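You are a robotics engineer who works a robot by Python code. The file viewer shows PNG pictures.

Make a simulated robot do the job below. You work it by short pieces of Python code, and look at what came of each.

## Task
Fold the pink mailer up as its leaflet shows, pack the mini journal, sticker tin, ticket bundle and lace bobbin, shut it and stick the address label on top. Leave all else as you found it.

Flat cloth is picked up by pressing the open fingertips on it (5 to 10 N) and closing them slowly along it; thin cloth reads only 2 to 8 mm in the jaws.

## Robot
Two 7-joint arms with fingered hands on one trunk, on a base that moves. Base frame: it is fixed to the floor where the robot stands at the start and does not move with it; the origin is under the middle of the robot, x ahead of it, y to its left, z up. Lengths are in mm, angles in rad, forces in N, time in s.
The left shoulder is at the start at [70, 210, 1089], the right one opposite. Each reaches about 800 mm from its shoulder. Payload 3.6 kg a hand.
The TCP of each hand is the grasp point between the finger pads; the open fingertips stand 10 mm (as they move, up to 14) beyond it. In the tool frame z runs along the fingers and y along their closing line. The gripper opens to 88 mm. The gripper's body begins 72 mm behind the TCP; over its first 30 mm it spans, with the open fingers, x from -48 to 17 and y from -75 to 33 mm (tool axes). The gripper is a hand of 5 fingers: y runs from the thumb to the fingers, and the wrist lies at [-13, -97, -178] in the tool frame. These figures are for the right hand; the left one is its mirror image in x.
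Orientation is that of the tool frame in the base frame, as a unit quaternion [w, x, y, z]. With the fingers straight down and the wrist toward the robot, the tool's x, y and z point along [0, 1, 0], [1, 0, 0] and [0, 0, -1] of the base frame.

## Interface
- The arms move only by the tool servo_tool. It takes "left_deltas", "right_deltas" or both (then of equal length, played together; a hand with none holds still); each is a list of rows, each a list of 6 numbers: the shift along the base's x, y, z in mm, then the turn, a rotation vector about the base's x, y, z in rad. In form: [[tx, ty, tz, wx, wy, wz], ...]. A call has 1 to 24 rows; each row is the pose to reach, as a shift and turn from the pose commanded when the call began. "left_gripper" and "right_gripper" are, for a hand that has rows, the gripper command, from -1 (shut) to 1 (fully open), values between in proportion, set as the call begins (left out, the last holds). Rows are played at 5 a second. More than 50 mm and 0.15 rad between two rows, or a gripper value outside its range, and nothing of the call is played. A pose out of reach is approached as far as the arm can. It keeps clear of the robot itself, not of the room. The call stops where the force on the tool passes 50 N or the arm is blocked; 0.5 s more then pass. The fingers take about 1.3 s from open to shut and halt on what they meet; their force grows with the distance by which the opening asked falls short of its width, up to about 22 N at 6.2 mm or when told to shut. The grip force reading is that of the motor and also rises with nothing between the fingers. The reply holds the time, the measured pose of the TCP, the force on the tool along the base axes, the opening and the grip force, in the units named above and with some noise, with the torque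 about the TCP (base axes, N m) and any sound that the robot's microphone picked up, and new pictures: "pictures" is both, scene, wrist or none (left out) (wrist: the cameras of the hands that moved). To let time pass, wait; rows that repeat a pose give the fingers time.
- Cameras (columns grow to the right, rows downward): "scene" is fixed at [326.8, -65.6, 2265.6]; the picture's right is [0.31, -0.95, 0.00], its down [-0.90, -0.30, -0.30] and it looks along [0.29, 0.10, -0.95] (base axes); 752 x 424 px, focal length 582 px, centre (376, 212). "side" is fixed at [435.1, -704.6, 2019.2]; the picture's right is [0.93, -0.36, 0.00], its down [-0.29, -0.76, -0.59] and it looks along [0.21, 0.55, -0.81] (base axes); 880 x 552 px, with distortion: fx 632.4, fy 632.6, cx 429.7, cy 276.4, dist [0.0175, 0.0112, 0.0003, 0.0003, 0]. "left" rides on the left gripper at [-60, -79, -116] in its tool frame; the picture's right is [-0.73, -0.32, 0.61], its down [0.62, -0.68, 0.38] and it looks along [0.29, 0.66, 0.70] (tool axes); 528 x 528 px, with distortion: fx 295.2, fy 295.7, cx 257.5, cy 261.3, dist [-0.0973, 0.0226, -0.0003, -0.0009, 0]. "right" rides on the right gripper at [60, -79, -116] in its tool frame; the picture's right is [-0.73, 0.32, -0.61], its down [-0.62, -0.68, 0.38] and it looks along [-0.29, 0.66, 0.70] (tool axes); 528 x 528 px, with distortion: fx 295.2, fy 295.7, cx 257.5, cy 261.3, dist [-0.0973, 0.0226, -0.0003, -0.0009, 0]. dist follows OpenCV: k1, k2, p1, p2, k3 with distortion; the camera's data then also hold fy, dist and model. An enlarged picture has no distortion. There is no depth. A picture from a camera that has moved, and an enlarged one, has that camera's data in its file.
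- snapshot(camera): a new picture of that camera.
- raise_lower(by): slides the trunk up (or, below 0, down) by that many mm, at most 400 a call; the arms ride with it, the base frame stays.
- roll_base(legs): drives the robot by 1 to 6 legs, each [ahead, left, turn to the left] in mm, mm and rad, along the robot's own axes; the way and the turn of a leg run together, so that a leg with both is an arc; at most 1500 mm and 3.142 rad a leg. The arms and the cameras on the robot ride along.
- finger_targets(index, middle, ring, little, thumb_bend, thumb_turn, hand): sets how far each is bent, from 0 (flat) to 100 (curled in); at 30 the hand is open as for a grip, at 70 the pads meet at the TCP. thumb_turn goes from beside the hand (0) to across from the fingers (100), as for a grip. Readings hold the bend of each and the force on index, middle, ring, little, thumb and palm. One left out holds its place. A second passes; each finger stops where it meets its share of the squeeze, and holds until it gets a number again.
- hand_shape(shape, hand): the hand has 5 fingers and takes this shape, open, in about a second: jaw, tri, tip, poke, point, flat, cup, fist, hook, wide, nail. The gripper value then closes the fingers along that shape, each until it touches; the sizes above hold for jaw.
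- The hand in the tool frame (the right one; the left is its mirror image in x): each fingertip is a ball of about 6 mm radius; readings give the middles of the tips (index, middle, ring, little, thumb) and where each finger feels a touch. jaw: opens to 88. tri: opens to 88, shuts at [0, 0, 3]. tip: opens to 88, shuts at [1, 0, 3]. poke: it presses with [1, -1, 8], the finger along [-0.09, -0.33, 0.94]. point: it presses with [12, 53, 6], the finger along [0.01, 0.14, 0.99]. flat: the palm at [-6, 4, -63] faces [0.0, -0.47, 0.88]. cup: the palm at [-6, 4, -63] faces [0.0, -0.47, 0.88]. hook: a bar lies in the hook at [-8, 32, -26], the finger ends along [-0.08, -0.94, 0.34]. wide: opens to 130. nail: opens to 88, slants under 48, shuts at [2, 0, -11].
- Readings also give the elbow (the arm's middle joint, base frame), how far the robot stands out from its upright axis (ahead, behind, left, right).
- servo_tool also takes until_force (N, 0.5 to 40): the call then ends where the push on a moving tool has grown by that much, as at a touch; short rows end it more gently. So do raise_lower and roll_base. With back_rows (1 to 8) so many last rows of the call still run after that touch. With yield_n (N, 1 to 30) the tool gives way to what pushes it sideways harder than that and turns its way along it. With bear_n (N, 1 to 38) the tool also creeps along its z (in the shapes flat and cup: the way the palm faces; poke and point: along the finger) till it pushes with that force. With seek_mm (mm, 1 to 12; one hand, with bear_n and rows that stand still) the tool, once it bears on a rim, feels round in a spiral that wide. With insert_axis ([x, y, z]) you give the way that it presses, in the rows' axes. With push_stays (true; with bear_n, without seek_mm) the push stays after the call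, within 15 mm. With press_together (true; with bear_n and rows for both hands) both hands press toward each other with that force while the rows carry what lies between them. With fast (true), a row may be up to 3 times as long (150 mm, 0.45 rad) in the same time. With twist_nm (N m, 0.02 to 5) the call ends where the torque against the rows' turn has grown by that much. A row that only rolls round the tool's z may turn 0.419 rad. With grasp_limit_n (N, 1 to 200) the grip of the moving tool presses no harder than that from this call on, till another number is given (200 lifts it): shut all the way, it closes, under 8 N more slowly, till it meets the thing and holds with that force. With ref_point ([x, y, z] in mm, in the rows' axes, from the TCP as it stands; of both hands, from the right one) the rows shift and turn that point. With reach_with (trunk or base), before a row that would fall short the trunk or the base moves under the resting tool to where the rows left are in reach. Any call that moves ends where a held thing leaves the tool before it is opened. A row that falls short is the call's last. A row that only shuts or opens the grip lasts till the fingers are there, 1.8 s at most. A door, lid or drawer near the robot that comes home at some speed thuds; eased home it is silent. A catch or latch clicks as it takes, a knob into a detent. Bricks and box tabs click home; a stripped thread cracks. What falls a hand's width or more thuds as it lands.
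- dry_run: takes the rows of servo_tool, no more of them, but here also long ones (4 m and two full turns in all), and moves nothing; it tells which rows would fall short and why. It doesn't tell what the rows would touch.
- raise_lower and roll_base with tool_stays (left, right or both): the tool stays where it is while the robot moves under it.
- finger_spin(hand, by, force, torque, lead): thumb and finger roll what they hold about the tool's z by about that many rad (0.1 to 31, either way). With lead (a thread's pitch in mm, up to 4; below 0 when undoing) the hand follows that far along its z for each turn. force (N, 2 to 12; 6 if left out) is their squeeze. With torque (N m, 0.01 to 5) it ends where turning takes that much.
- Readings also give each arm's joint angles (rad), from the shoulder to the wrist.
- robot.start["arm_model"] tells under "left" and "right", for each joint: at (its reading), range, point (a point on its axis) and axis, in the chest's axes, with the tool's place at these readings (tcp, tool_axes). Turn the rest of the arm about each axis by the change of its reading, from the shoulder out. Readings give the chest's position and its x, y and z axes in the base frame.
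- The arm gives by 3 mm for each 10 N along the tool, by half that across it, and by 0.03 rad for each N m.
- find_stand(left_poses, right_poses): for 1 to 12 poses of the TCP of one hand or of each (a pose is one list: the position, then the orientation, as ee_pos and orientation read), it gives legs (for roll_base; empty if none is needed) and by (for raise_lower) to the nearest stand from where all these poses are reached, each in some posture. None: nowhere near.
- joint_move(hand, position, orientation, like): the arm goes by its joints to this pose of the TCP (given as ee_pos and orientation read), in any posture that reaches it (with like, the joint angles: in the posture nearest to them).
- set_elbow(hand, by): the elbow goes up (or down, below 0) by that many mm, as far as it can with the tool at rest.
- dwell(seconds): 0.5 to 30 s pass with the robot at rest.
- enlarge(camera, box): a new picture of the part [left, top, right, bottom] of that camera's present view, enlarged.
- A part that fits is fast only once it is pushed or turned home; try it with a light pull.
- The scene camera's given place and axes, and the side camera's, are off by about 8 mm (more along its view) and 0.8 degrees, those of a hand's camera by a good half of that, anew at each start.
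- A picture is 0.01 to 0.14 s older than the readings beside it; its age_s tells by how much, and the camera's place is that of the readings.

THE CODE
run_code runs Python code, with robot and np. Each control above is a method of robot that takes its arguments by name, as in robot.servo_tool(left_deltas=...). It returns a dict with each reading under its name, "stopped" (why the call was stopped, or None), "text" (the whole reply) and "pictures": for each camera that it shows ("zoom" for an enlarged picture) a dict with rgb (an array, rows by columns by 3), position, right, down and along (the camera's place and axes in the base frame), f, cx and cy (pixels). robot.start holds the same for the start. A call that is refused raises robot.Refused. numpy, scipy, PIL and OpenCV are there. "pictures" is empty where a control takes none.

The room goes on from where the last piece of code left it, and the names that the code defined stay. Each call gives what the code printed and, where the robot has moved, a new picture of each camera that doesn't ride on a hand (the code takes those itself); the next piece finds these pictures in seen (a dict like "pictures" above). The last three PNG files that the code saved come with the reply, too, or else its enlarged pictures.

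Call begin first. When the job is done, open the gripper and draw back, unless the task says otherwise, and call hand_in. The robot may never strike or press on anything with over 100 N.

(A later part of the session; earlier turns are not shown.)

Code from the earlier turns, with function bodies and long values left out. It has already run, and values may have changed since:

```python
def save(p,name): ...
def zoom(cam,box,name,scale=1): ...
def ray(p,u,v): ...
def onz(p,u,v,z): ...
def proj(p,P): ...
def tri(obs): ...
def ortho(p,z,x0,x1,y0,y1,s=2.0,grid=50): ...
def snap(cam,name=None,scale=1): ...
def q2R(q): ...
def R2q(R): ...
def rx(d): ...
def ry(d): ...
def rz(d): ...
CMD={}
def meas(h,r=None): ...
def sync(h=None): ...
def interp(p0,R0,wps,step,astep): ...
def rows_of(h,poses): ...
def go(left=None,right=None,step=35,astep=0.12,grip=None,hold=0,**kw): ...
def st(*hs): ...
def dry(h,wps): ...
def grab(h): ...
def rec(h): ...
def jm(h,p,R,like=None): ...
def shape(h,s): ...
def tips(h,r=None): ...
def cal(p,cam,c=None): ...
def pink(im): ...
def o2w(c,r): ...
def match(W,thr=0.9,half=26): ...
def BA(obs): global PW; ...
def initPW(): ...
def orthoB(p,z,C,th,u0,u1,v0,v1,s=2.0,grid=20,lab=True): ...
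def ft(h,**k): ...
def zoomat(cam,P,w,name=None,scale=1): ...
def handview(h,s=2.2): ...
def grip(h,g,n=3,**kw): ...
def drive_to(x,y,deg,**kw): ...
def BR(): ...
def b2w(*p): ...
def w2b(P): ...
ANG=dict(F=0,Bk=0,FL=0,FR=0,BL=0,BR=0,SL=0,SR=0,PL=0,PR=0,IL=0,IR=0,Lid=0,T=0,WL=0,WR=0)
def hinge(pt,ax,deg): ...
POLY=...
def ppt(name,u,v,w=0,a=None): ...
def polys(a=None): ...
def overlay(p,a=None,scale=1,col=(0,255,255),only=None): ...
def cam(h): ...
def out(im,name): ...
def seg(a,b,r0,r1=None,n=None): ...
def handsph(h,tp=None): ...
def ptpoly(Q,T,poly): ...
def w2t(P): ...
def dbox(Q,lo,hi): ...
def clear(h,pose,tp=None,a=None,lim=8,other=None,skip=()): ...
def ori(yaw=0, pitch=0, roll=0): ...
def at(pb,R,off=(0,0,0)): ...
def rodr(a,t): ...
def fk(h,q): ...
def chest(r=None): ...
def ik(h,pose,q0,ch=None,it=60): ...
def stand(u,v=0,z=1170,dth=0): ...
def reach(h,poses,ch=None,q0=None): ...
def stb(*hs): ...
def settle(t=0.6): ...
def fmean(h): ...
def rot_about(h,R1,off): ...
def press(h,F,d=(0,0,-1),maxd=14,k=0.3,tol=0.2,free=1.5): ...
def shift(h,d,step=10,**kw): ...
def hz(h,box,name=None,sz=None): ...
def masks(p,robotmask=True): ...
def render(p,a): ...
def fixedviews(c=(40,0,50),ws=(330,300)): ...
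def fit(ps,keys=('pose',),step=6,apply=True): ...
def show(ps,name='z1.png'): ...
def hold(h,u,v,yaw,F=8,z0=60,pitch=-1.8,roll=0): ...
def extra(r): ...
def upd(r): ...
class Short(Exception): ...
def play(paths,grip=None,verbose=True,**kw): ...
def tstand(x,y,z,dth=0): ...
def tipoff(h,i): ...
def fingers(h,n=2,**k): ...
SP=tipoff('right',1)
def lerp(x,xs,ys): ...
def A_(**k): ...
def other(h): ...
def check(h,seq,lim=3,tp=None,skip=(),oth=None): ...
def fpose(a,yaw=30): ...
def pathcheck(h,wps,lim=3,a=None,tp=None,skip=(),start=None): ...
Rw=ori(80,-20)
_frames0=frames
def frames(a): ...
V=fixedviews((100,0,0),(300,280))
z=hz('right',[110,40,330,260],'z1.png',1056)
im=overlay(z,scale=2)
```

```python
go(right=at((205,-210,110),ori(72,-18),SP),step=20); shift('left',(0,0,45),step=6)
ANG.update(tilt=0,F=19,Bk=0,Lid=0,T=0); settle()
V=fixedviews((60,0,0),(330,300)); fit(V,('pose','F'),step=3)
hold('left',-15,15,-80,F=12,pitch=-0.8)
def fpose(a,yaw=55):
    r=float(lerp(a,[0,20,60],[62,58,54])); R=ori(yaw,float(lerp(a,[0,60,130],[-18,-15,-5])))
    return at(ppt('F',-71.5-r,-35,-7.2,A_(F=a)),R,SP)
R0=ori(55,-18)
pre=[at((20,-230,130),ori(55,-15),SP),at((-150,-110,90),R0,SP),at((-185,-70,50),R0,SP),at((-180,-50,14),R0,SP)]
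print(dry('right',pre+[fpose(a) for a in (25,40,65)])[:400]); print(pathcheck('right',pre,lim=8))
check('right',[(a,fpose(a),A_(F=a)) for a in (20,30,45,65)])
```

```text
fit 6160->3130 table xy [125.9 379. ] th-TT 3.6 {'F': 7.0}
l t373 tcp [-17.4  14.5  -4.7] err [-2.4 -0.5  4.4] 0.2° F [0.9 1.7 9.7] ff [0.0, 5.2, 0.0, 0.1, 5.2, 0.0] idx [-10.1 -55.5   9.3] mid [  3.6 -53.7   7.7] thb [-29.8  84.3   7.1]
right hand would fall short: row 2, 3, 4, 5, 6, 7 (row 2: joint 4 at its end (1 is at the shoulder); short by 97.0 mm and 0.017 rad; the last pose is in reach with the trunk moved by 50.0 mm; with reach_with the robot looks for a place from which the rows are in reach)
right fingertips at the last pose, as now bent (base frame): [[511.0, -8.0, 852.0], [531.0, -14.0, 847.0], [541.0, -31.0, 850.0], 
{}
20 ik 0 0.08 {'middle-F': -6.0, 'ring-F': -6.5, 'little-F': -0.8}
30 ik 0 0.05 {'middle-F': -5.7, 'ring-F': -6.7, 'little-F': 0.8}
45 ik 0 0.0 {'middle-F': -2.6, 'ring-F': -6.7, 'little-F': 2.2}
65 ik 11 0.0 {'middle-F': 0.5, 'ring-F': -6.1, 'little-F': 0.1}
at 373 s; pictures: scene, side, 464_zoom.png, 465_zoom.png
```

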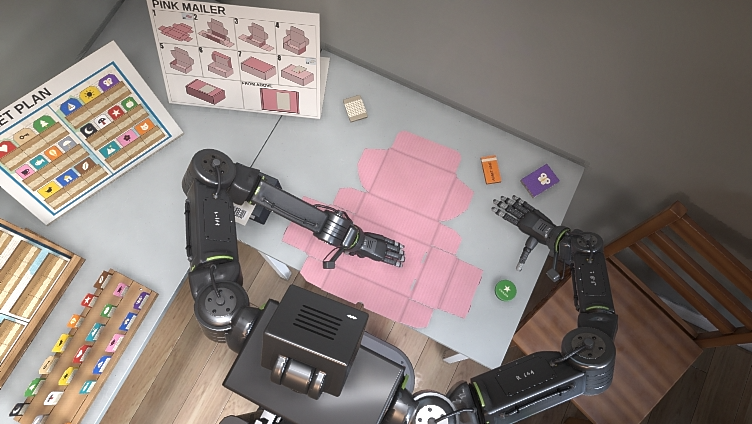

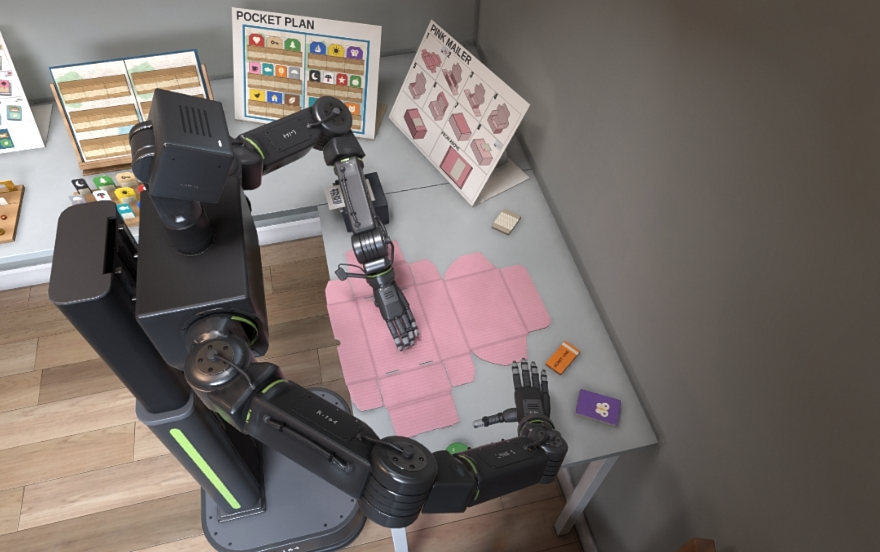

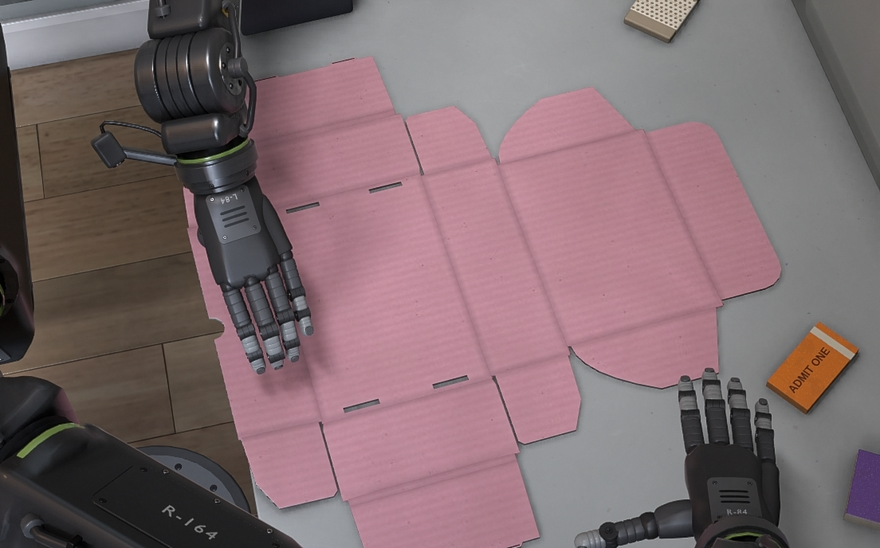

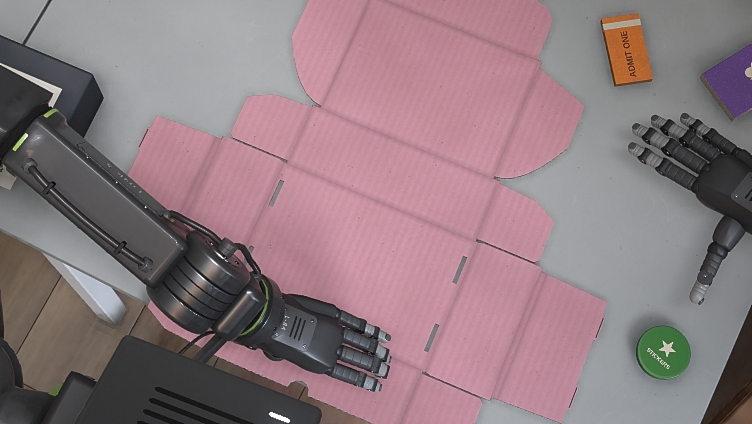

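```python
def trunk(z):
    keep={h:CMD[h] for h in CMD}
    dz=z-chest()[0][2]
    upd(robot.raise_lower(by=float(dz),tool_stays='both')); settle(); sync(); print('chest',np.round(w2t(chest()[0])),chest()[0][2])
shift('left',(0,0,15),step=6)
go(right=at((20,-230,130),ori(55,-15),SP),step=25)
trunk(1280); stb()
def fpose(a,yaw=35):
    r=float(lerp(a,[0,20,60],[68,60,54])); R=ori(yaw,float(lerp(a,[0,60,130],[-20,-15,-5])))
    return at(ppt('F',-71.5-r,-35,-10,A_(F=a)),R,SP)
R0=ori(35,-20)
pre=[at((-150,-110,80),R0,SP),at((-180,-70,40),R0,SP),at((-178,-45,-5),R0,SP),at((-147,-35,-5),R0,SP)]
print(dry('right',pre+[fpose(a) for a in (15,25,40,65)])[:200]); print(pathcheck('right',pre,lim=8))
check('right',[(a,fpose(a),A_(F=a)) for a in (10,20,30,45,65)])
```

```text
chest [-246.  350.  480.] 1281.1
l t379 tcp [-16.   15.2   4.9] err [0. 0. 0.] 0.0° F [-0.  -0.3  0.2] ff [0.0, 0.1, 0.0, 0.0, 0.0, 0.0] idx [ -8.6 -54.8  18.6] mid [  5.1 -52.6  16.8] thb [-28.3  85.   16.9]
r t379 tcp [ -35.1 -294.    90.1] err [0. 0. 0.] 0.0° F [0.2 0.2 0. ] ff [0.0, 0.0, 0.1, 0.0, 0.0, 0.0] idx [  -1.2 -228.1  131.8] mid [  19.3 -232.1  129.1] thb [-141.3 -288.8  152.3]
every row is in reach
right fingertips at the last pose, as now bent (base frame): [[513.0, 0.0, 852.0], [530.0, -12.0, 848.0], [532.0, -31.0, 850.0], [525.0, -56.0, 857.0], [360.0, 2.0, 873.0]]
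{'ring-F': 5.6, 'ring-table': 2.5, 'middle-F': 7.6, 'middle-table': 8.0, 'little-F': 4.5, 'little-table': 7.9}
10 ik 0 0.35 {'middle-F': -2.1, 'middle-table': -1.6, 'ring-F': -1.8, 'ring-table': -2.0, 'little-F': -4.4}
20 ik 0 0.37 {'middle-F': -2.1, 'ring-F': -1.2, 'little-F': -5.9}
30 ik 0 0.4 {'middle-F': -0.7, 'ring-F': -0.7, 'little-F': -4.6}
45 ik 0 0.41 {'middle-F': 2.1, 'ring-F': -1.3, 'little-F': -2.1}
65 ik 0 0.34 {'ring-F': -1.6, 'little-F': 0.6}
at 379 s; pictures: scene, side
```

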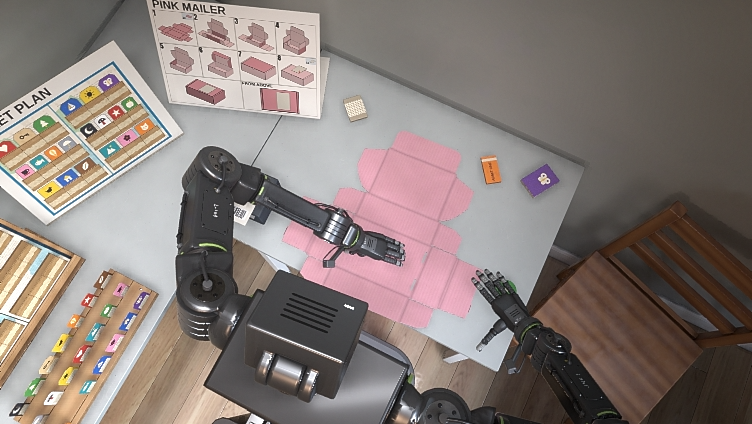

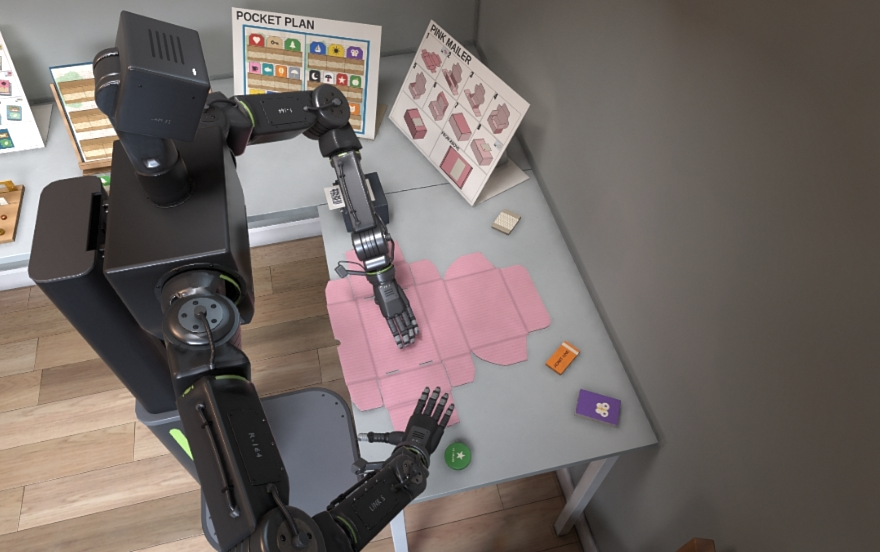

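```python
hold('left',-15,15,-80,F=13,pitch=-0.8,z0=20)
def fpose(a,yaw=25,v=-25):
    r=float(lerp(a,[0,20,60],[68,60,54])); R=ori(yaw,float(lerp(a,[0,60,130],[-20,-15,-5])))
    return at(ppt('F',-71.5-r,v,-8,A_(F=a)),R,SP)
R0=ori(25,-20)
pre=[at((-150,-110,80),ori(35,-20),SP),at((-175,-70,35),R0,SP),at((-172,-35,-4),R0,SP),at((-146,-25,-4),R0,SP),at((-143,-25,4),R0,SP),at((-138,-25,10),R0,SP)]
print(dry('right',pre+[fpose(a) for a in (25,40,65)])[:100]); print(pathcheck('right',pre,lim=4))
go(right=pre[:3],step=22); go(right=pre[3:],step=4); settle(); stb()
for a in (25,45,62):
    go(right=[fpose(a)],step=4); settle(1); stb()
ANG['F']=60; V=fixedviews((0,0,0),(300,300)); fit(V,('pose','F')); 
shift('right',(-50,0,-3),step=8); settle(1); ANG['F']=36; V=fixedviews((0,0,0),(300,300)); fit(V,('pose','F')); show(V)
```

```text
l t390 tcp [-15.7  14.9  -5. ] err [-0.7 -0.1  5.5] 0.4° F [-0.5  2.  11.4] ff [0.1, 5.5, 0.0, 0.1, 6.0, 0.0] idx [ -8.1 -55.    9.3] mid [  6.  -53.2   8. ] thb [-29.7  84.7   6.7]
every row is in reach
right fingertips at the last pose, as now bent (base frame): [[518.0, 13.0, 85
{'middle-F': -5.4, 'ring-F': -6.5}
l t399 tcp [-16.3  15.5  -4.8] err [-1.3  0.5  5.7] 0.5° F [ 0.4  0.4 11.4] ff [0.0, 6.2, 0.1, 0.0, 5.6, 0.0] idx [ -8.7 -54.4   9.7] mid [  5.3 -52.2   7.6] thb [-28.5  85.3   6.6]
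r t399 tcp [-212.7  -47.4  -35.7] err [ 0.2  1.9 -0.7] 0.2° F [-1.2 -0.1 -0.8] ff [0.0, 0.5, 0.2, 0.1, 0.0, 0.1] idx [-154.2   -8.9   12.6] mid [-138.2  -22.5   10.5] thb [-307.2    7.5   21.2]
l t401 tcp [-15.6  14.5  -7.2] err [-0.6 -0.5  3.3] 0.5° F [ 0.9  0.1 10.2] ff [0.1, 5.1, 0.0, 0.0, 4.9, 0.1] idx [ -8.1 -55.4   7.2] mid [  5.9 -53.8   5. ] thb [-28.2  84.7   4.9]
r t401 tcp [-204.7  -49.3  -23.4] err [0.1 0.7 0.2] 0.3° F [-2.7 -0.7 -1.9] ff [0.1, 0.1, 3.1, 0.0, 0.0, 0.0] idx [-144.7  -10.1   22.3] mid [-129.2  -25.5   15.1] thb [-297.3    6.4   36. ]
l t404 tcp [-15.2  14.4  -6.9] err [-0.2 -0.6  3.6] 0.4° F [ 1.6 -0.3 10.6] ff [0.1, 4.6, 0.0, 0.0, 6.2, 0.1] idx [ -7.4 -55.5   7.3] mid [  6.2 -53.2   5.4] thb [-28.5  84.8   4.7]
r t404 tcp [-195.3  -48.8   -5.9] err [-1.   1.7 -0.9] 0.1° F [-2.7 -0.6 -4.5] ff [0.0, 2.3, 2.3, 0.0, 0.0, 0.0] idx [-133.8   -9.    37.3] mid [-118.   -21.7   35.1] thb [-285.8    7.9   55.4]
l t407 tcp [-15.2  14.3  -6.8] err [-0.2 -0.7  3.7] 0.6° F [ 2.2 -0.6 10.8] ff [0.0, 5.4, 0.1, 0.0, 5.5, 0.1] idx [ -7.5 -55.5   7.8] mid [  6.1 -53.3   5.9] thb [-28.3  84.8   4.4]
r t407 tcp [-182.5  -49.9    6.6] err [-0.3  1.  -0.4] 0.3° F [-3.5  0.1 -1.1] ff [0.1, 0.8, 2.9, 0.0, 0.0, 0.1] idx [-120.3   -9.3   48. ] mid [-106.8  -22.3   41. ] thb [-272.     7.1   69.3]
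fit 9028->2839 table xy [127.5 378.4] th-TT 4.3 {'F': 61.5}
fit 5315->2928 table xy [127.5 378.4] th-TT 4.3 {'F': 39.8}
at 410 s; pictures: scene, side, z1.png
```

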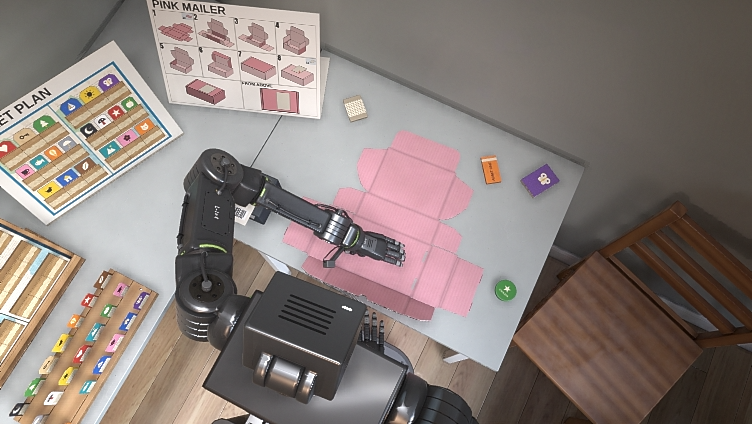

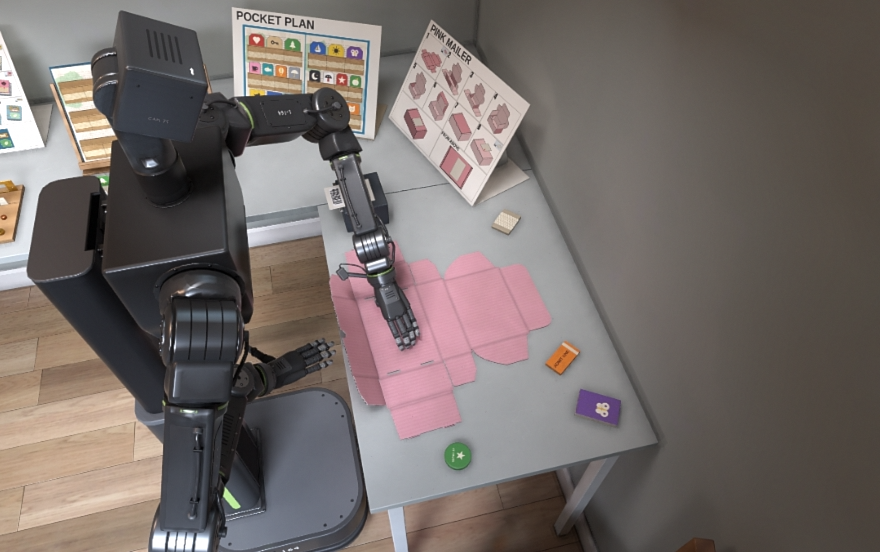

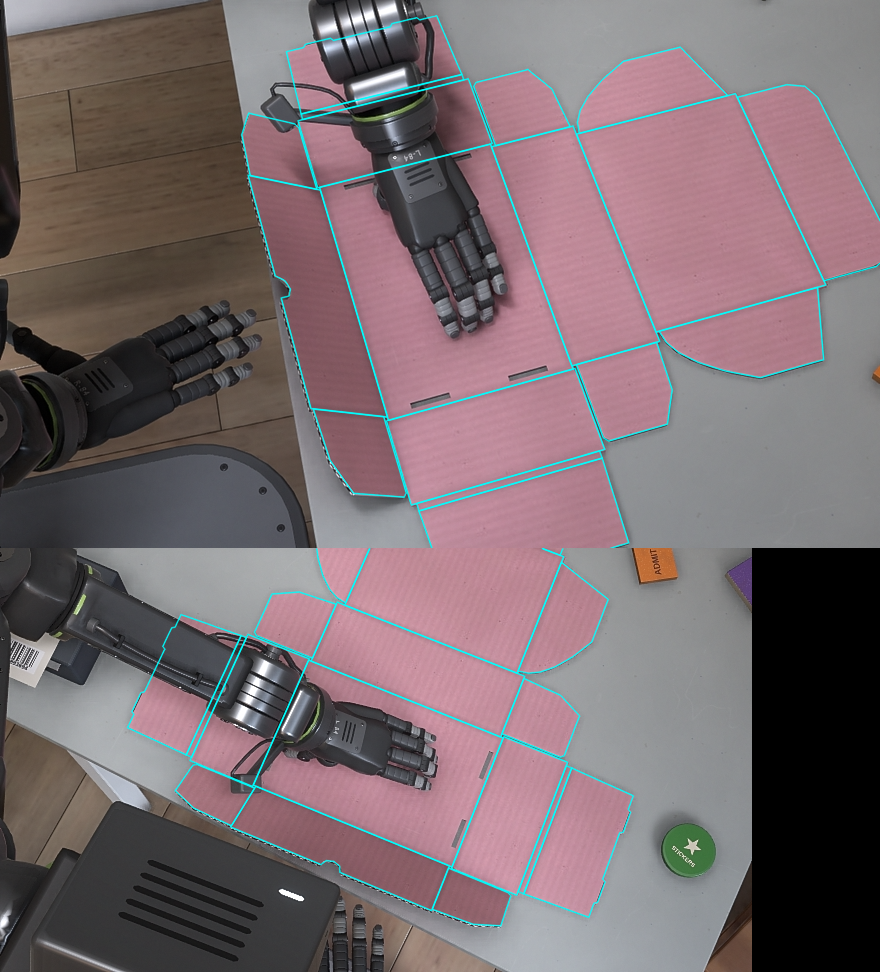

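```python
shift('left',(0,0,70),step=15)
go(right=[at((-165,-110,100),ori(35,-20),SP),at((20,-230,130),ori(55,-15),SP)],step=25)
trunk(1185)
Rw=ori(80,-20); Rl=ori(-90,-0.8)
go(right=[at((205,-205,90),ori(72,-18),SP),at((212,-200,40),Rw,SP)],left=[at((-108,0,60),Rl),at((-108,0,30),Rl)],step=20)
go(right=at((212,-200,15),Rw,SP),step=8)
go(left=[at((-111,0,15),Rl),at((-115,0,5),Rl),at((-117,0,-2),Rl)],step=3); settle(); stb()
ANG.update(tilt=15,F=17,Bk=-2)
V=fixedviews((100,0,0),(300,280)); fit(V,('pose','tilt','F','Bk','Lid'),step=3); show(V)
hz('right',[0,0,528,528],'z2.png',800)
for n,u,v in (('base',71,-108),('BR',123,-172),('WR',203,-157),('WR',254,-157),('T',345,0)): print(n,ppt(n,u,v))
```

```text
chest [-245.  349.  386.] 1186.8
  >> right hand out of reach, approached as far as the arm can: row 3 (row 3: joint 6 at its end (1 is at the shoulder); short by 5.0 mm and 0.0 rad)
Traceback (most recent call last):
  File "code44", line 7, in <module>
    go(right=at((212,-200,15),Rw,SP),step=8)
    ~~^^^^^^^^^^^^^^^^^^^^^^^^^^^^^^^^^^^^^^
  File "code6", line 57, in go
    return play(paths,grip,**kw)
  File "code27", line 30, in play
    sync(h); raise Short('%s off by %.1f mm %.3f rad'%(h,e,ea))
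             ^^^^^^^^^^^^^^^^^^^^^^^^^^^^^^^^^^^^^^^^^^^^^^^^^^
Short: right off by 9.4 mm 0.010 rad
at 425 s; pictures: scene, side
```

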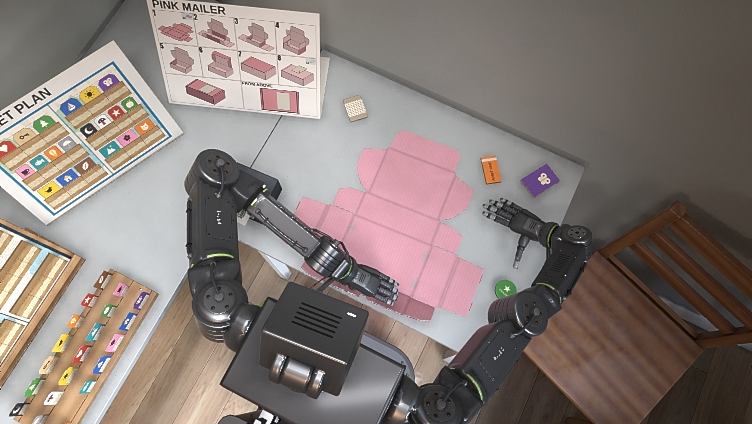

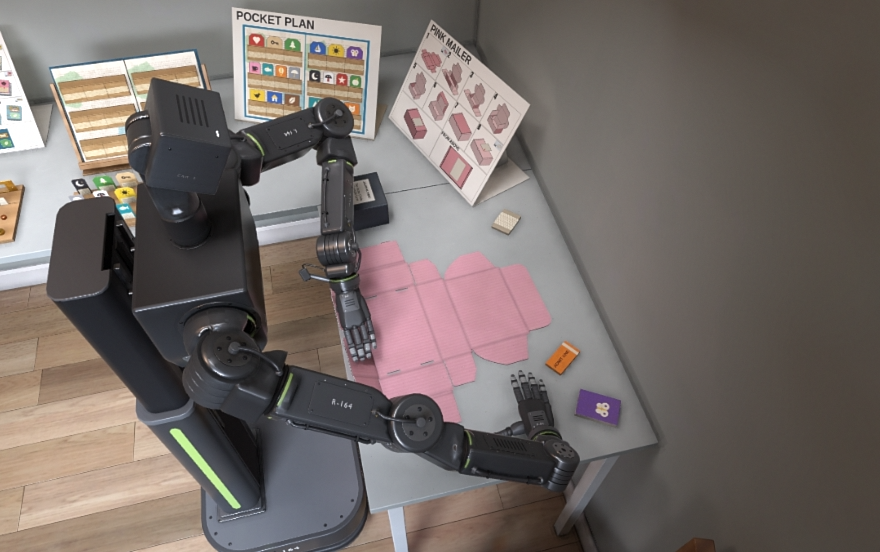

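```python
go(left=[at((-111,0,15),Rl),at((-115,0,5),Rl),at((-117,0,-2),Rl)],step=3); settle(); stb()
ANG.update(tilt=15,F=17,Bk=-2)
V=fixedviews((100,0,0),(300,280)); fit(V,('pose','tilt','F','Bk','Lid'),step=3); show(V)
out(overlay(hz('right',[0,0,528,528]),scale=1.6),'z2.png')
for n,u,v in (('base',71,-108),('BR',123,-172),('WR',203,-157),('WR',254,-157),('T',345,0)): print(n,ppt(n,u,v))
```

```text
l t429 tcp [-117.     0.3   -1.4] err [-0.   0.3  0.6] 0.2° F [ 1.  -0.2  2.8] ff [0.3, 0.4, 0.1, 0.0, 1.9, 0.0] idx [-122.8  -70.    11.4] mid [-108.2  -70.6   11.1] thb [-117.3   71.8   10.8]
r t429 tcp [ 188.2 -274.7  -20.9] err [-0.2 -0.2 -0.2] 0.2° F [-0.   0.1 -0.1] ff [0.1, 0.0, 0.0, 0.0, 0.1, 0.0] idx [ 190.5 -204.6   27.1] mid [ 210.5 -199.2   24.8] thb [  88.6 -319.7   35.9]
fit 12663->3875 table xy [126.7 378.3] th-TT 4.3 {'tilt': 12.0, 'F': 17.0, 'Bk': -2.0, 'Lid': 0.4}
base [  67.886 -108.      30.377]
BR [ 119.093 -172.      39.424]
WR [ 197.806 -157.      53.712]
WR [ 247.972 -157.      62.897]
T [337.484   0.     79.285]
at 429 s; pictures: scene, side, z1.png, z2.png
```

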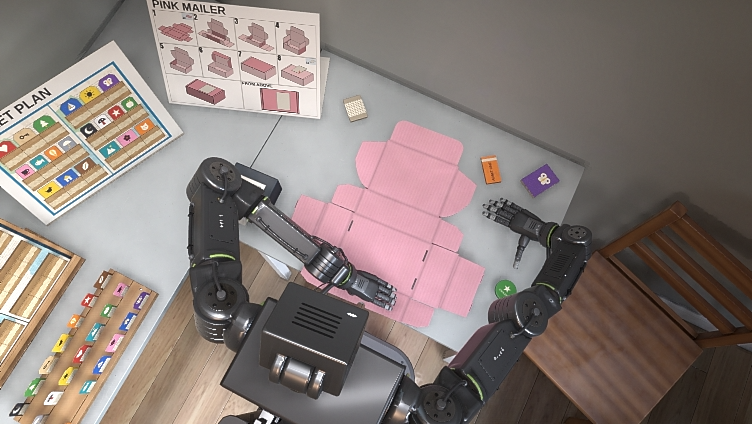

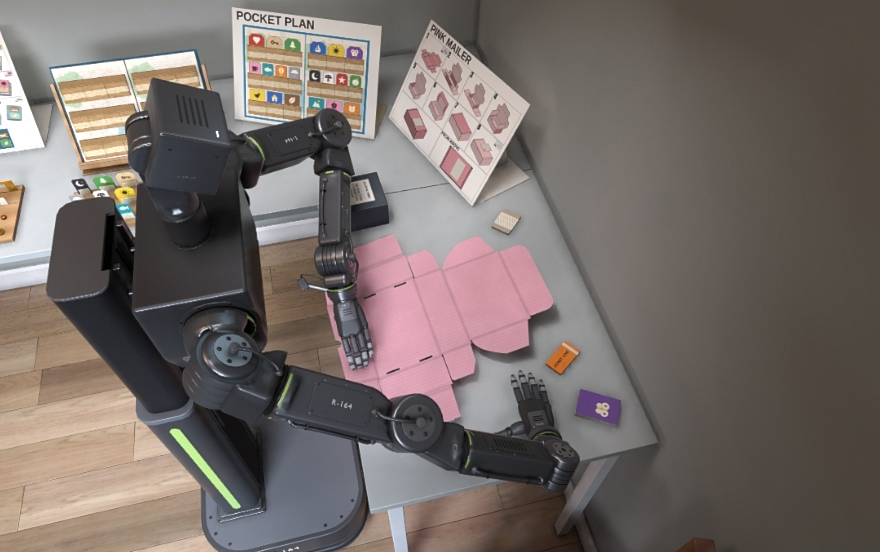

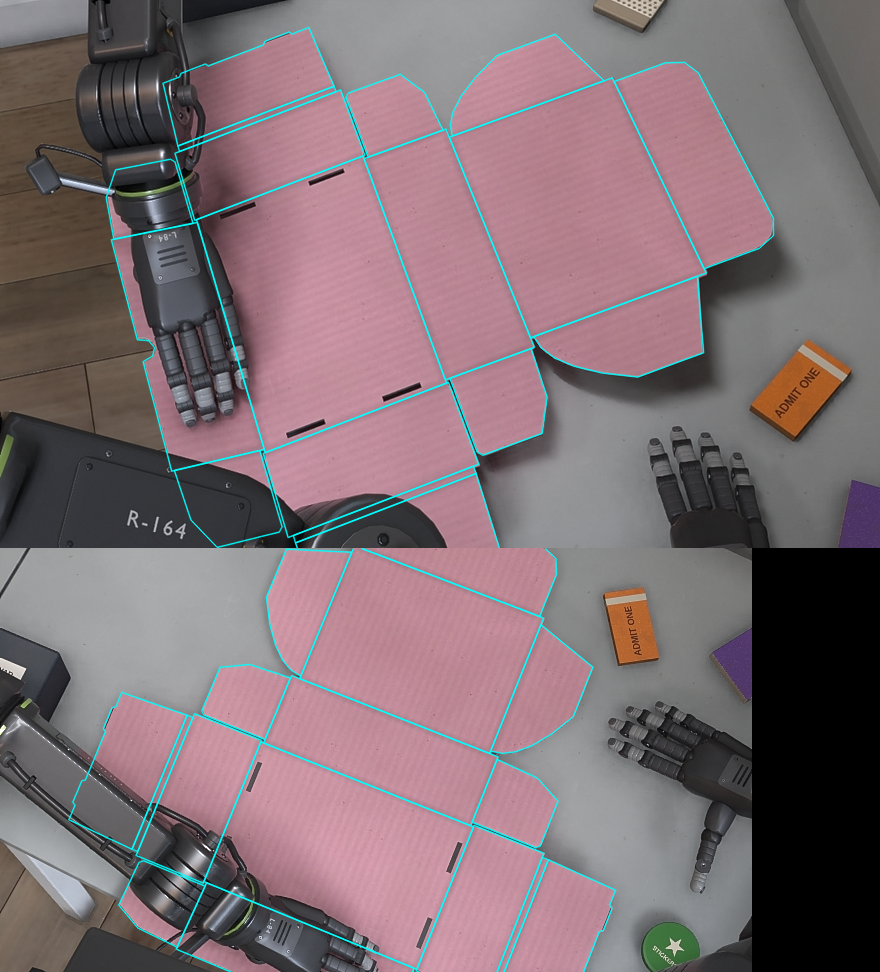

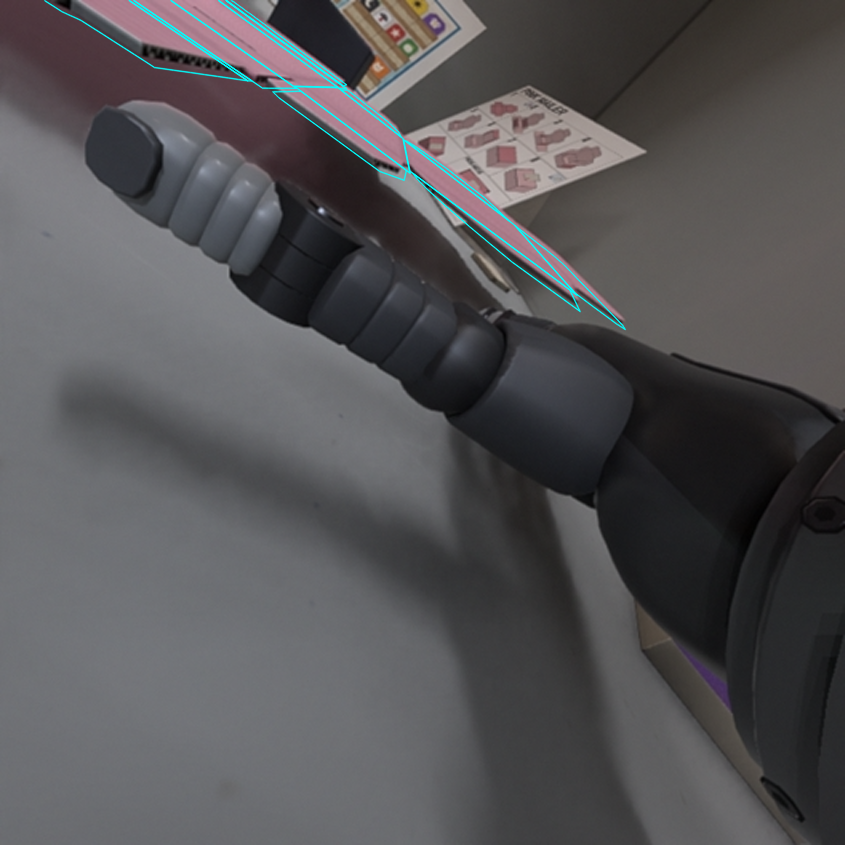

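```python
wp=[at((218,-150,27),ori(82,-20),SP),at((220,-88,27),ori(85,-20),SP)]
print(dry('right',wp)[:200]); print(pathcheck('right',wp,lim=12))
go(right=wp,step=10); settle(); stb('right')
go(left=[at((-115,0,8),Rl),at((-111,0,20),Rl),at((-108,0,45),Rl)],step=4); settle(); stb()
ANG.update(tilt=5,F=35,Bk=2)
V=fixedviews((100,0,0),(300,280)); fit(V,('pose','tilt','F','Bk','Lid'),step=3); show(V)
```

```text
every row is in reach
right fingertips at the last pose, as now bent (base frame): [[828.0, -93.0, 832.0], [848.0, -87.0, 829.0], [865.0, -98.0, 830.0], [880.0, -120.0, 836.0], [730.0, -212.0, 841.0]]
{'index-WR': -7.9, 'middle-WR': -6.9, 'ring-WR': -1.2, 'little-WR': -1.1, 'palm-WR': 1.3, 'index-Lid': 9.5}
r t433 tcp [ 202.2 -164.9  -16.9] err [-1.4  0.1  1.1] 0.1° F [ 0.4  0.1 -0. ] ff [0.3, 0.0, 0.0, 0.0, 0.0, 0.0] idx [198.1 -94.8  31. ] mid [217.5 -87.6  28.6] thb [ 107.2 -218.8   40.2]
l t437 tcp [-108.7    1.3   44.4] err [-0.7  1.3 -0.6] 0.1° F [ 0.1  0.1 -0.1] ff [0.1, 0.0, 0.0, 0.0, 0.1, 0.0] idx [-114.2  -68.1   57.2] mid [-99.8 -69.5  56.6] thb [-109.    72.9   56.3]
r t437 tcp [ 202.4 -164.8  -17. ] err [-1.2  0.2  1. ] 0.1° F [-0.  -0.3 -0.6] ff [0.5, 0.0, 0.0, 0.1, 0.0, 0.0] idx [200.2 -97.   28.1] mid [217.7 -87.5  28.5] thb [ 107.4 -218.7   40.1]
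fit 24319->4965 table xy [127.4 381.8] th-TT 5.4 {'tilt': 8.4, 'F': 19.6, 'Bk': 3.5, 'Lid': 1.1}
at 437 s; pictures: scene, side, z1.png
```

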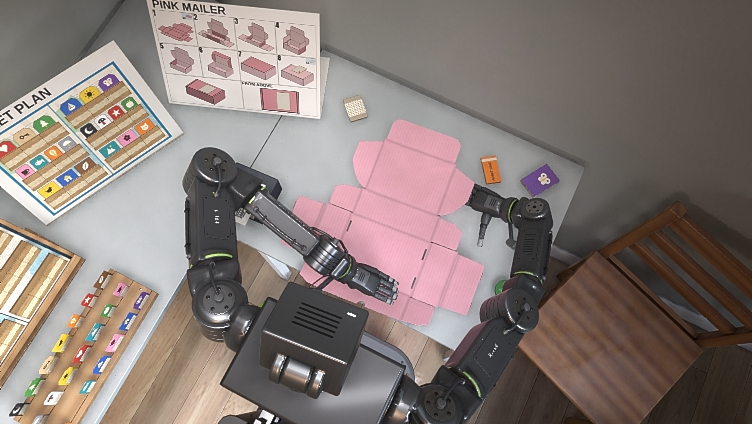

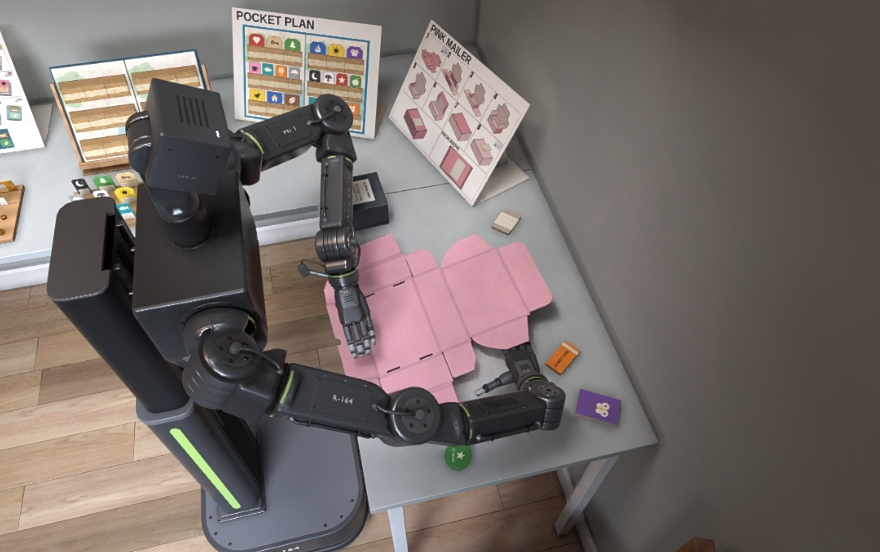

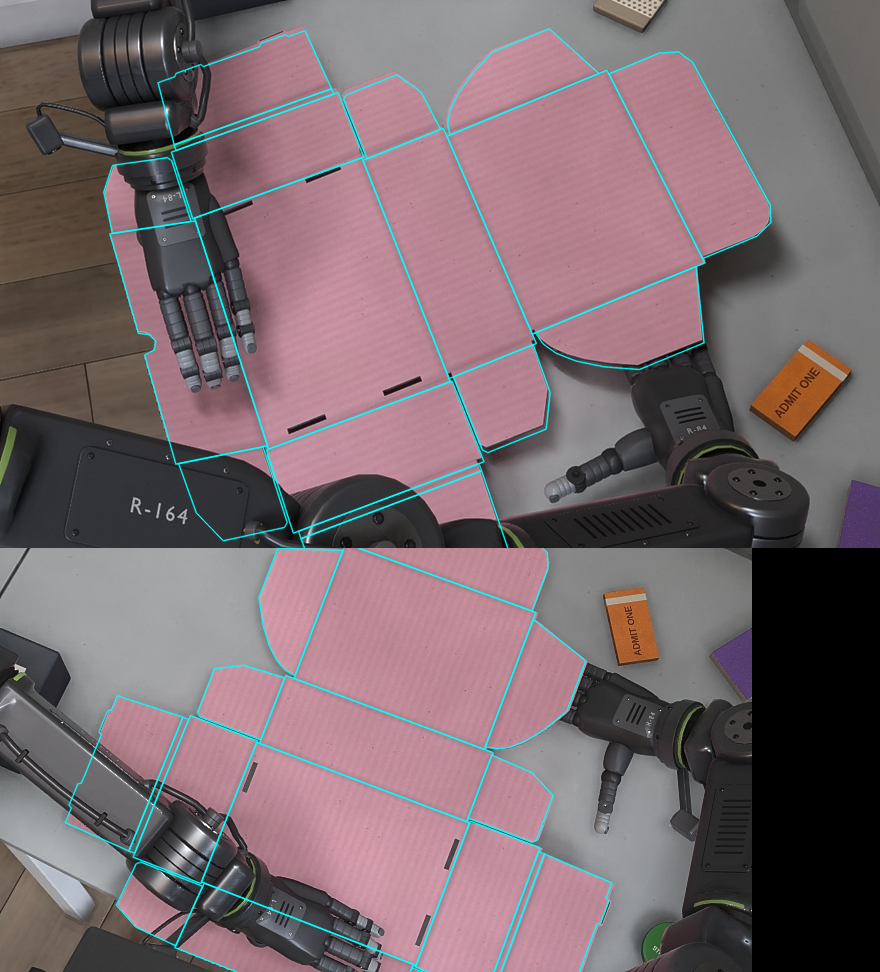

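```python
go(left=[at((-108,0,70),Rl),at((0,5,60),ori(-80,-0.8))],step=20)
go(left=at((0,5,20),ori(-80,-0.8)),step=10); go(left=at((0,5,0),ori(-80,-0.8)),step=4); print(press('left',11,maxd=12)); stb()
ANG.update(tilt=0,F=25,Bk=14,Lid=3,WR=3)
V=fixedviews((100,0,0),(300,280)); fit(V,('pose','F','Bk','Lid','WR'),step=3); show(V)
def mind(h,pose,a,panels,tp=None,parts=None):
    p,R=pose; T=frames(a); best=1e9
    for n,s in handsph(h,tp).items():
        if parts and n not in parts: continue
        Q=w2b(p+s[:,:3]@R.T)
        for k in panels: best=min(best,(ptpoly(Q,T[k],POLY[k])-s[:,3]).min())
    return best
def touchpose(h,panel,u,v,a,R,off,panels=None,tp=None,side=-1,gap=0,start=70,parts=None):
    # slide the hand along the panel's normal from outside until it touches
    w=start
    for i in range(40):
        ps=at(ppt(panel,u,v,side*w,a),R,off); d=mind(h,ps,a,panels or [panel],tp,parts)-gap
        if d<0.15: break
        w-=d
    return ps
def bpose(f):
    R=ori(float(lerp(f,[15,60],[85,95])),-20); a=A_(Bk=f,Lid=0,WR=0)
    return touchpose('right','Lid',float(lerp(f,[15,90],[220,205])),-80,a,R,SP,['Lid','WR','Bk','BR'])
seq=[(f,bpose(f),A_(Bk=f,Lid=0,WR=0)) for f in (15,25,40,55,70,85)]
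check('right',seq,lim=5); print([np.round(w2b(p+R@SP)) for _,(p,R),_ in seq]); print(dry('right',[s[1] for s in seq])[:300])
```

```text
12.0
l t454 tcp [-0.3  5.7 -5. ] err [-0.3  0.7  4.9] 0.3° F [-2.4  1.  12. ] ff [0.0, 5.5, 0.1, 0.1, 7.1, 0.0] idx [  6.3 -63.6   7.9] mid [ 20.5 -63.2   7.9] thb [-12.3  75.4   6.5]
r t454 tcp [ 198.  -172.8  -17.8] err [-1.3 -0.4  0.2] 0.2° F [ 1.  -0.6 -1.8] ff [1.9, 0.1, 0.0, 0.0, 0.0, 0.1] idx [194.2 -99.7  38.8] mid [215.1 -95.8  27.7] thb [ 102.1 -224.6   39.5]
fit 17181->3415 table xy [122.  385.3] th-TT 5.4 {'F': 24.2, 'Bk': 17.4, 'Lid': 6.8, 'WR': -4.1}
15 ik 24 0.0 {'index-WR': 4.7, 'index-table': 0.0, 'middle-table': -11.1, 'ring-table': -10.4, 'little-table': -3.7, 'thumb-table': 0.2, 'palm-WR': 0.1}
25 ik 15 0.0 {'index-WR': 3.8, 'palm-WR': 0.0}
40 ik 30 0.0 {'index-WR': 2.3, 'palm-WR': 0.1}
55 ik 80 0.0 {'index-Lid': 3.3, 'index-WR': -0.0, 'palm-WR': 1.3}
70 ik 123 0.0 {'index-Lid': 1.0, 'index-WR': 0.0, 'palm-WR': 3.2}
85 ik 158 0.0 {'index-Lid': 0.0, 'index-WR': 0.7}
[array([227., -80.,  -6.]), array([224., -80.,  20.]), array([209., -80.,  60.]), array([183., -80.,  94.]), array([149., -80., 119.]), array([112., -80., 132.])]
right hand would fall short: row 1, 2 (row 1: the arm is stretched; short by 24.0 mm and 0.017 rad; another posture of the arm reaches the last pose; with reach_with the robot looks for a place from which the rows are in reach)
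right fingertips at the last pose, as now bent (base frame): [[713.0, -7
at 454 s; pictures: scene, side, z1.png
```

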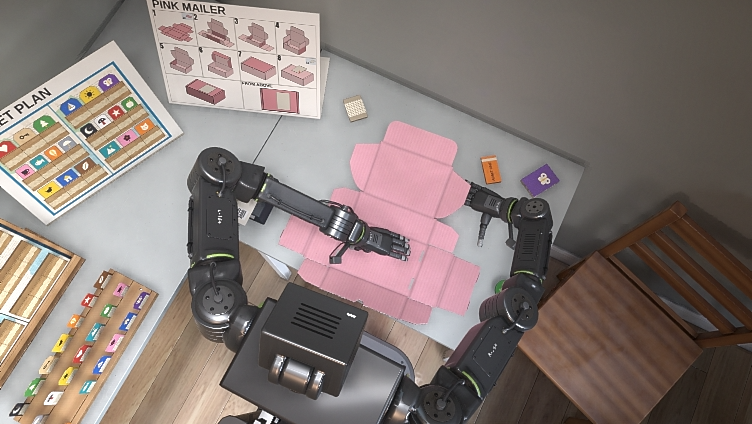

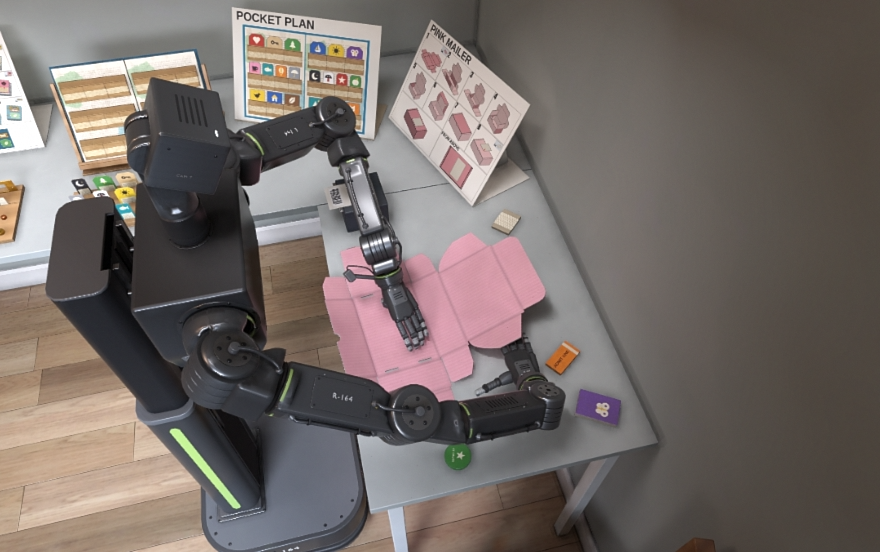

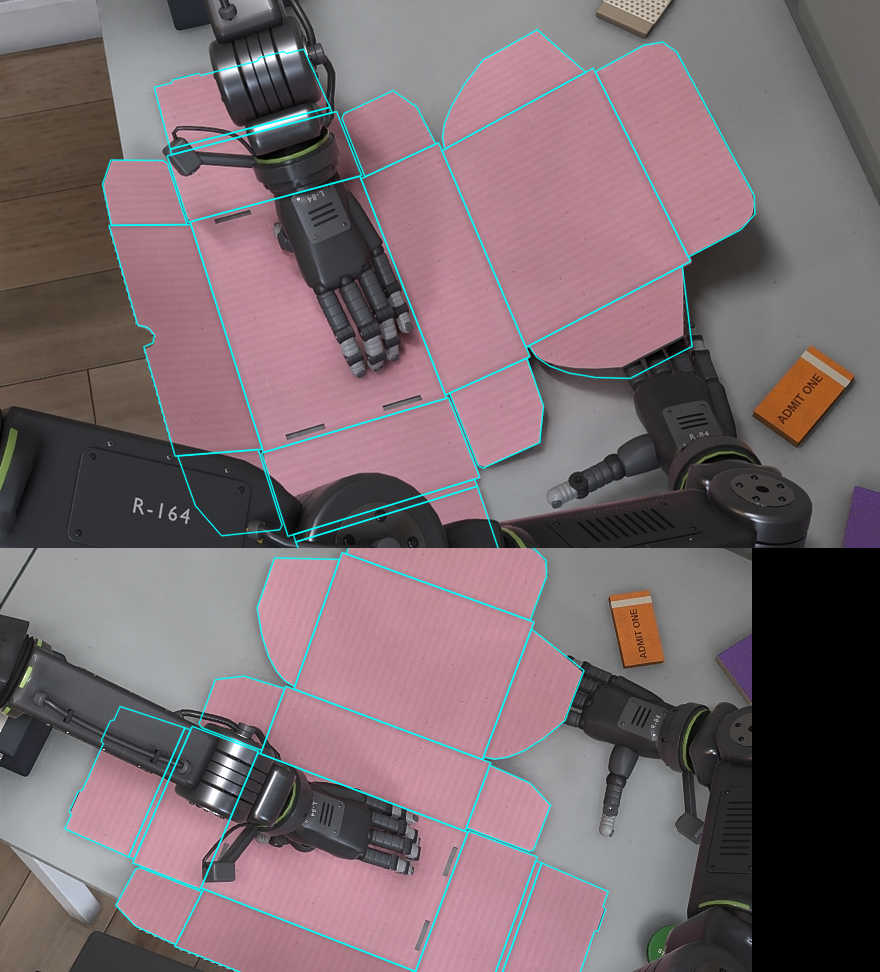

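```python
wp=[bpose(f) for f in (33,40,55,70)]
print(dry('right',wp)[:100])
go(right=wp[:3],step=7); settle(); stb()
ANG.update(Bk=45,Lid=10,WR=10)
go(right=wp[3:],step=7); settle(); stb()
ANG.update(Bk=60,Lid=10,WR=10)
V=fixedviews((80,0,60),(330,300)); fit(V,('pose','F','Bk','Lid','WR','T'),step=3); show(V)
```

```text
every row is in reach
right fingertips at the last pose, as now bent (base frame): [[750.0, -73.0, 9
l t458 tcp [ 5.5  1.7 -5.8] err [0.5 0.7 4.1] 0.6° F [-1.8  1.1 11.8] ff [0.0, 6.6, 0.0, 0.0, 4.9, 0.0] idx [ 11.8 -67.5   7.5] mid [ 26.1 -66.2   6.3] thb [-6.2 71.5  5.3]
r t458 tcp [ 175.1 -159.3   51.1] err [-3.3 -0.7  1.7] 0.3° F [ 1.7  0.3 -0.9] ff [1.6, 0.0, 0.1, 0.1, 0.0, 0.0] idx [156.8 -90.7 100.9] mid [178.4 -80.4  96.4] thb [  89.8 -227.1  108.7]
l t461 tcp [ 5.5  1.8 -5.6] err [0.5 0.8 4.3] 0.6° F [-1.6  1.7 12. ] ff [0.0, 7.0, 0.0, 0.1, 5.3, 0.0] idx [ 11.9 -67.4   7.6] mid [ 26.2 -66.1   6.4] thb [-6.4 71.6  5.7]
r t461 tcp [ 142.6 -159.1   75.6] err [-3.5 -0.5  1.7] 0.4° F [ 1.3 -0.1  0.1] ff [1.3, 0.0, 0.1, 0.1, 0.0, 0.0] idx [131.8 -95.1 113.2] mid [144.2 -80.1 120.7] thb [  58.9 -228.7  133.3]
fit 4764->3800 table xy [120.9 385.1] th-TT 5.7 {'F': 26.9, 'Bk': 60.0, 'Lid': 10.0, 'WR': 9.2, 'T': 0.4}
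at 461 s; pictures: scene, side, z1.png
```

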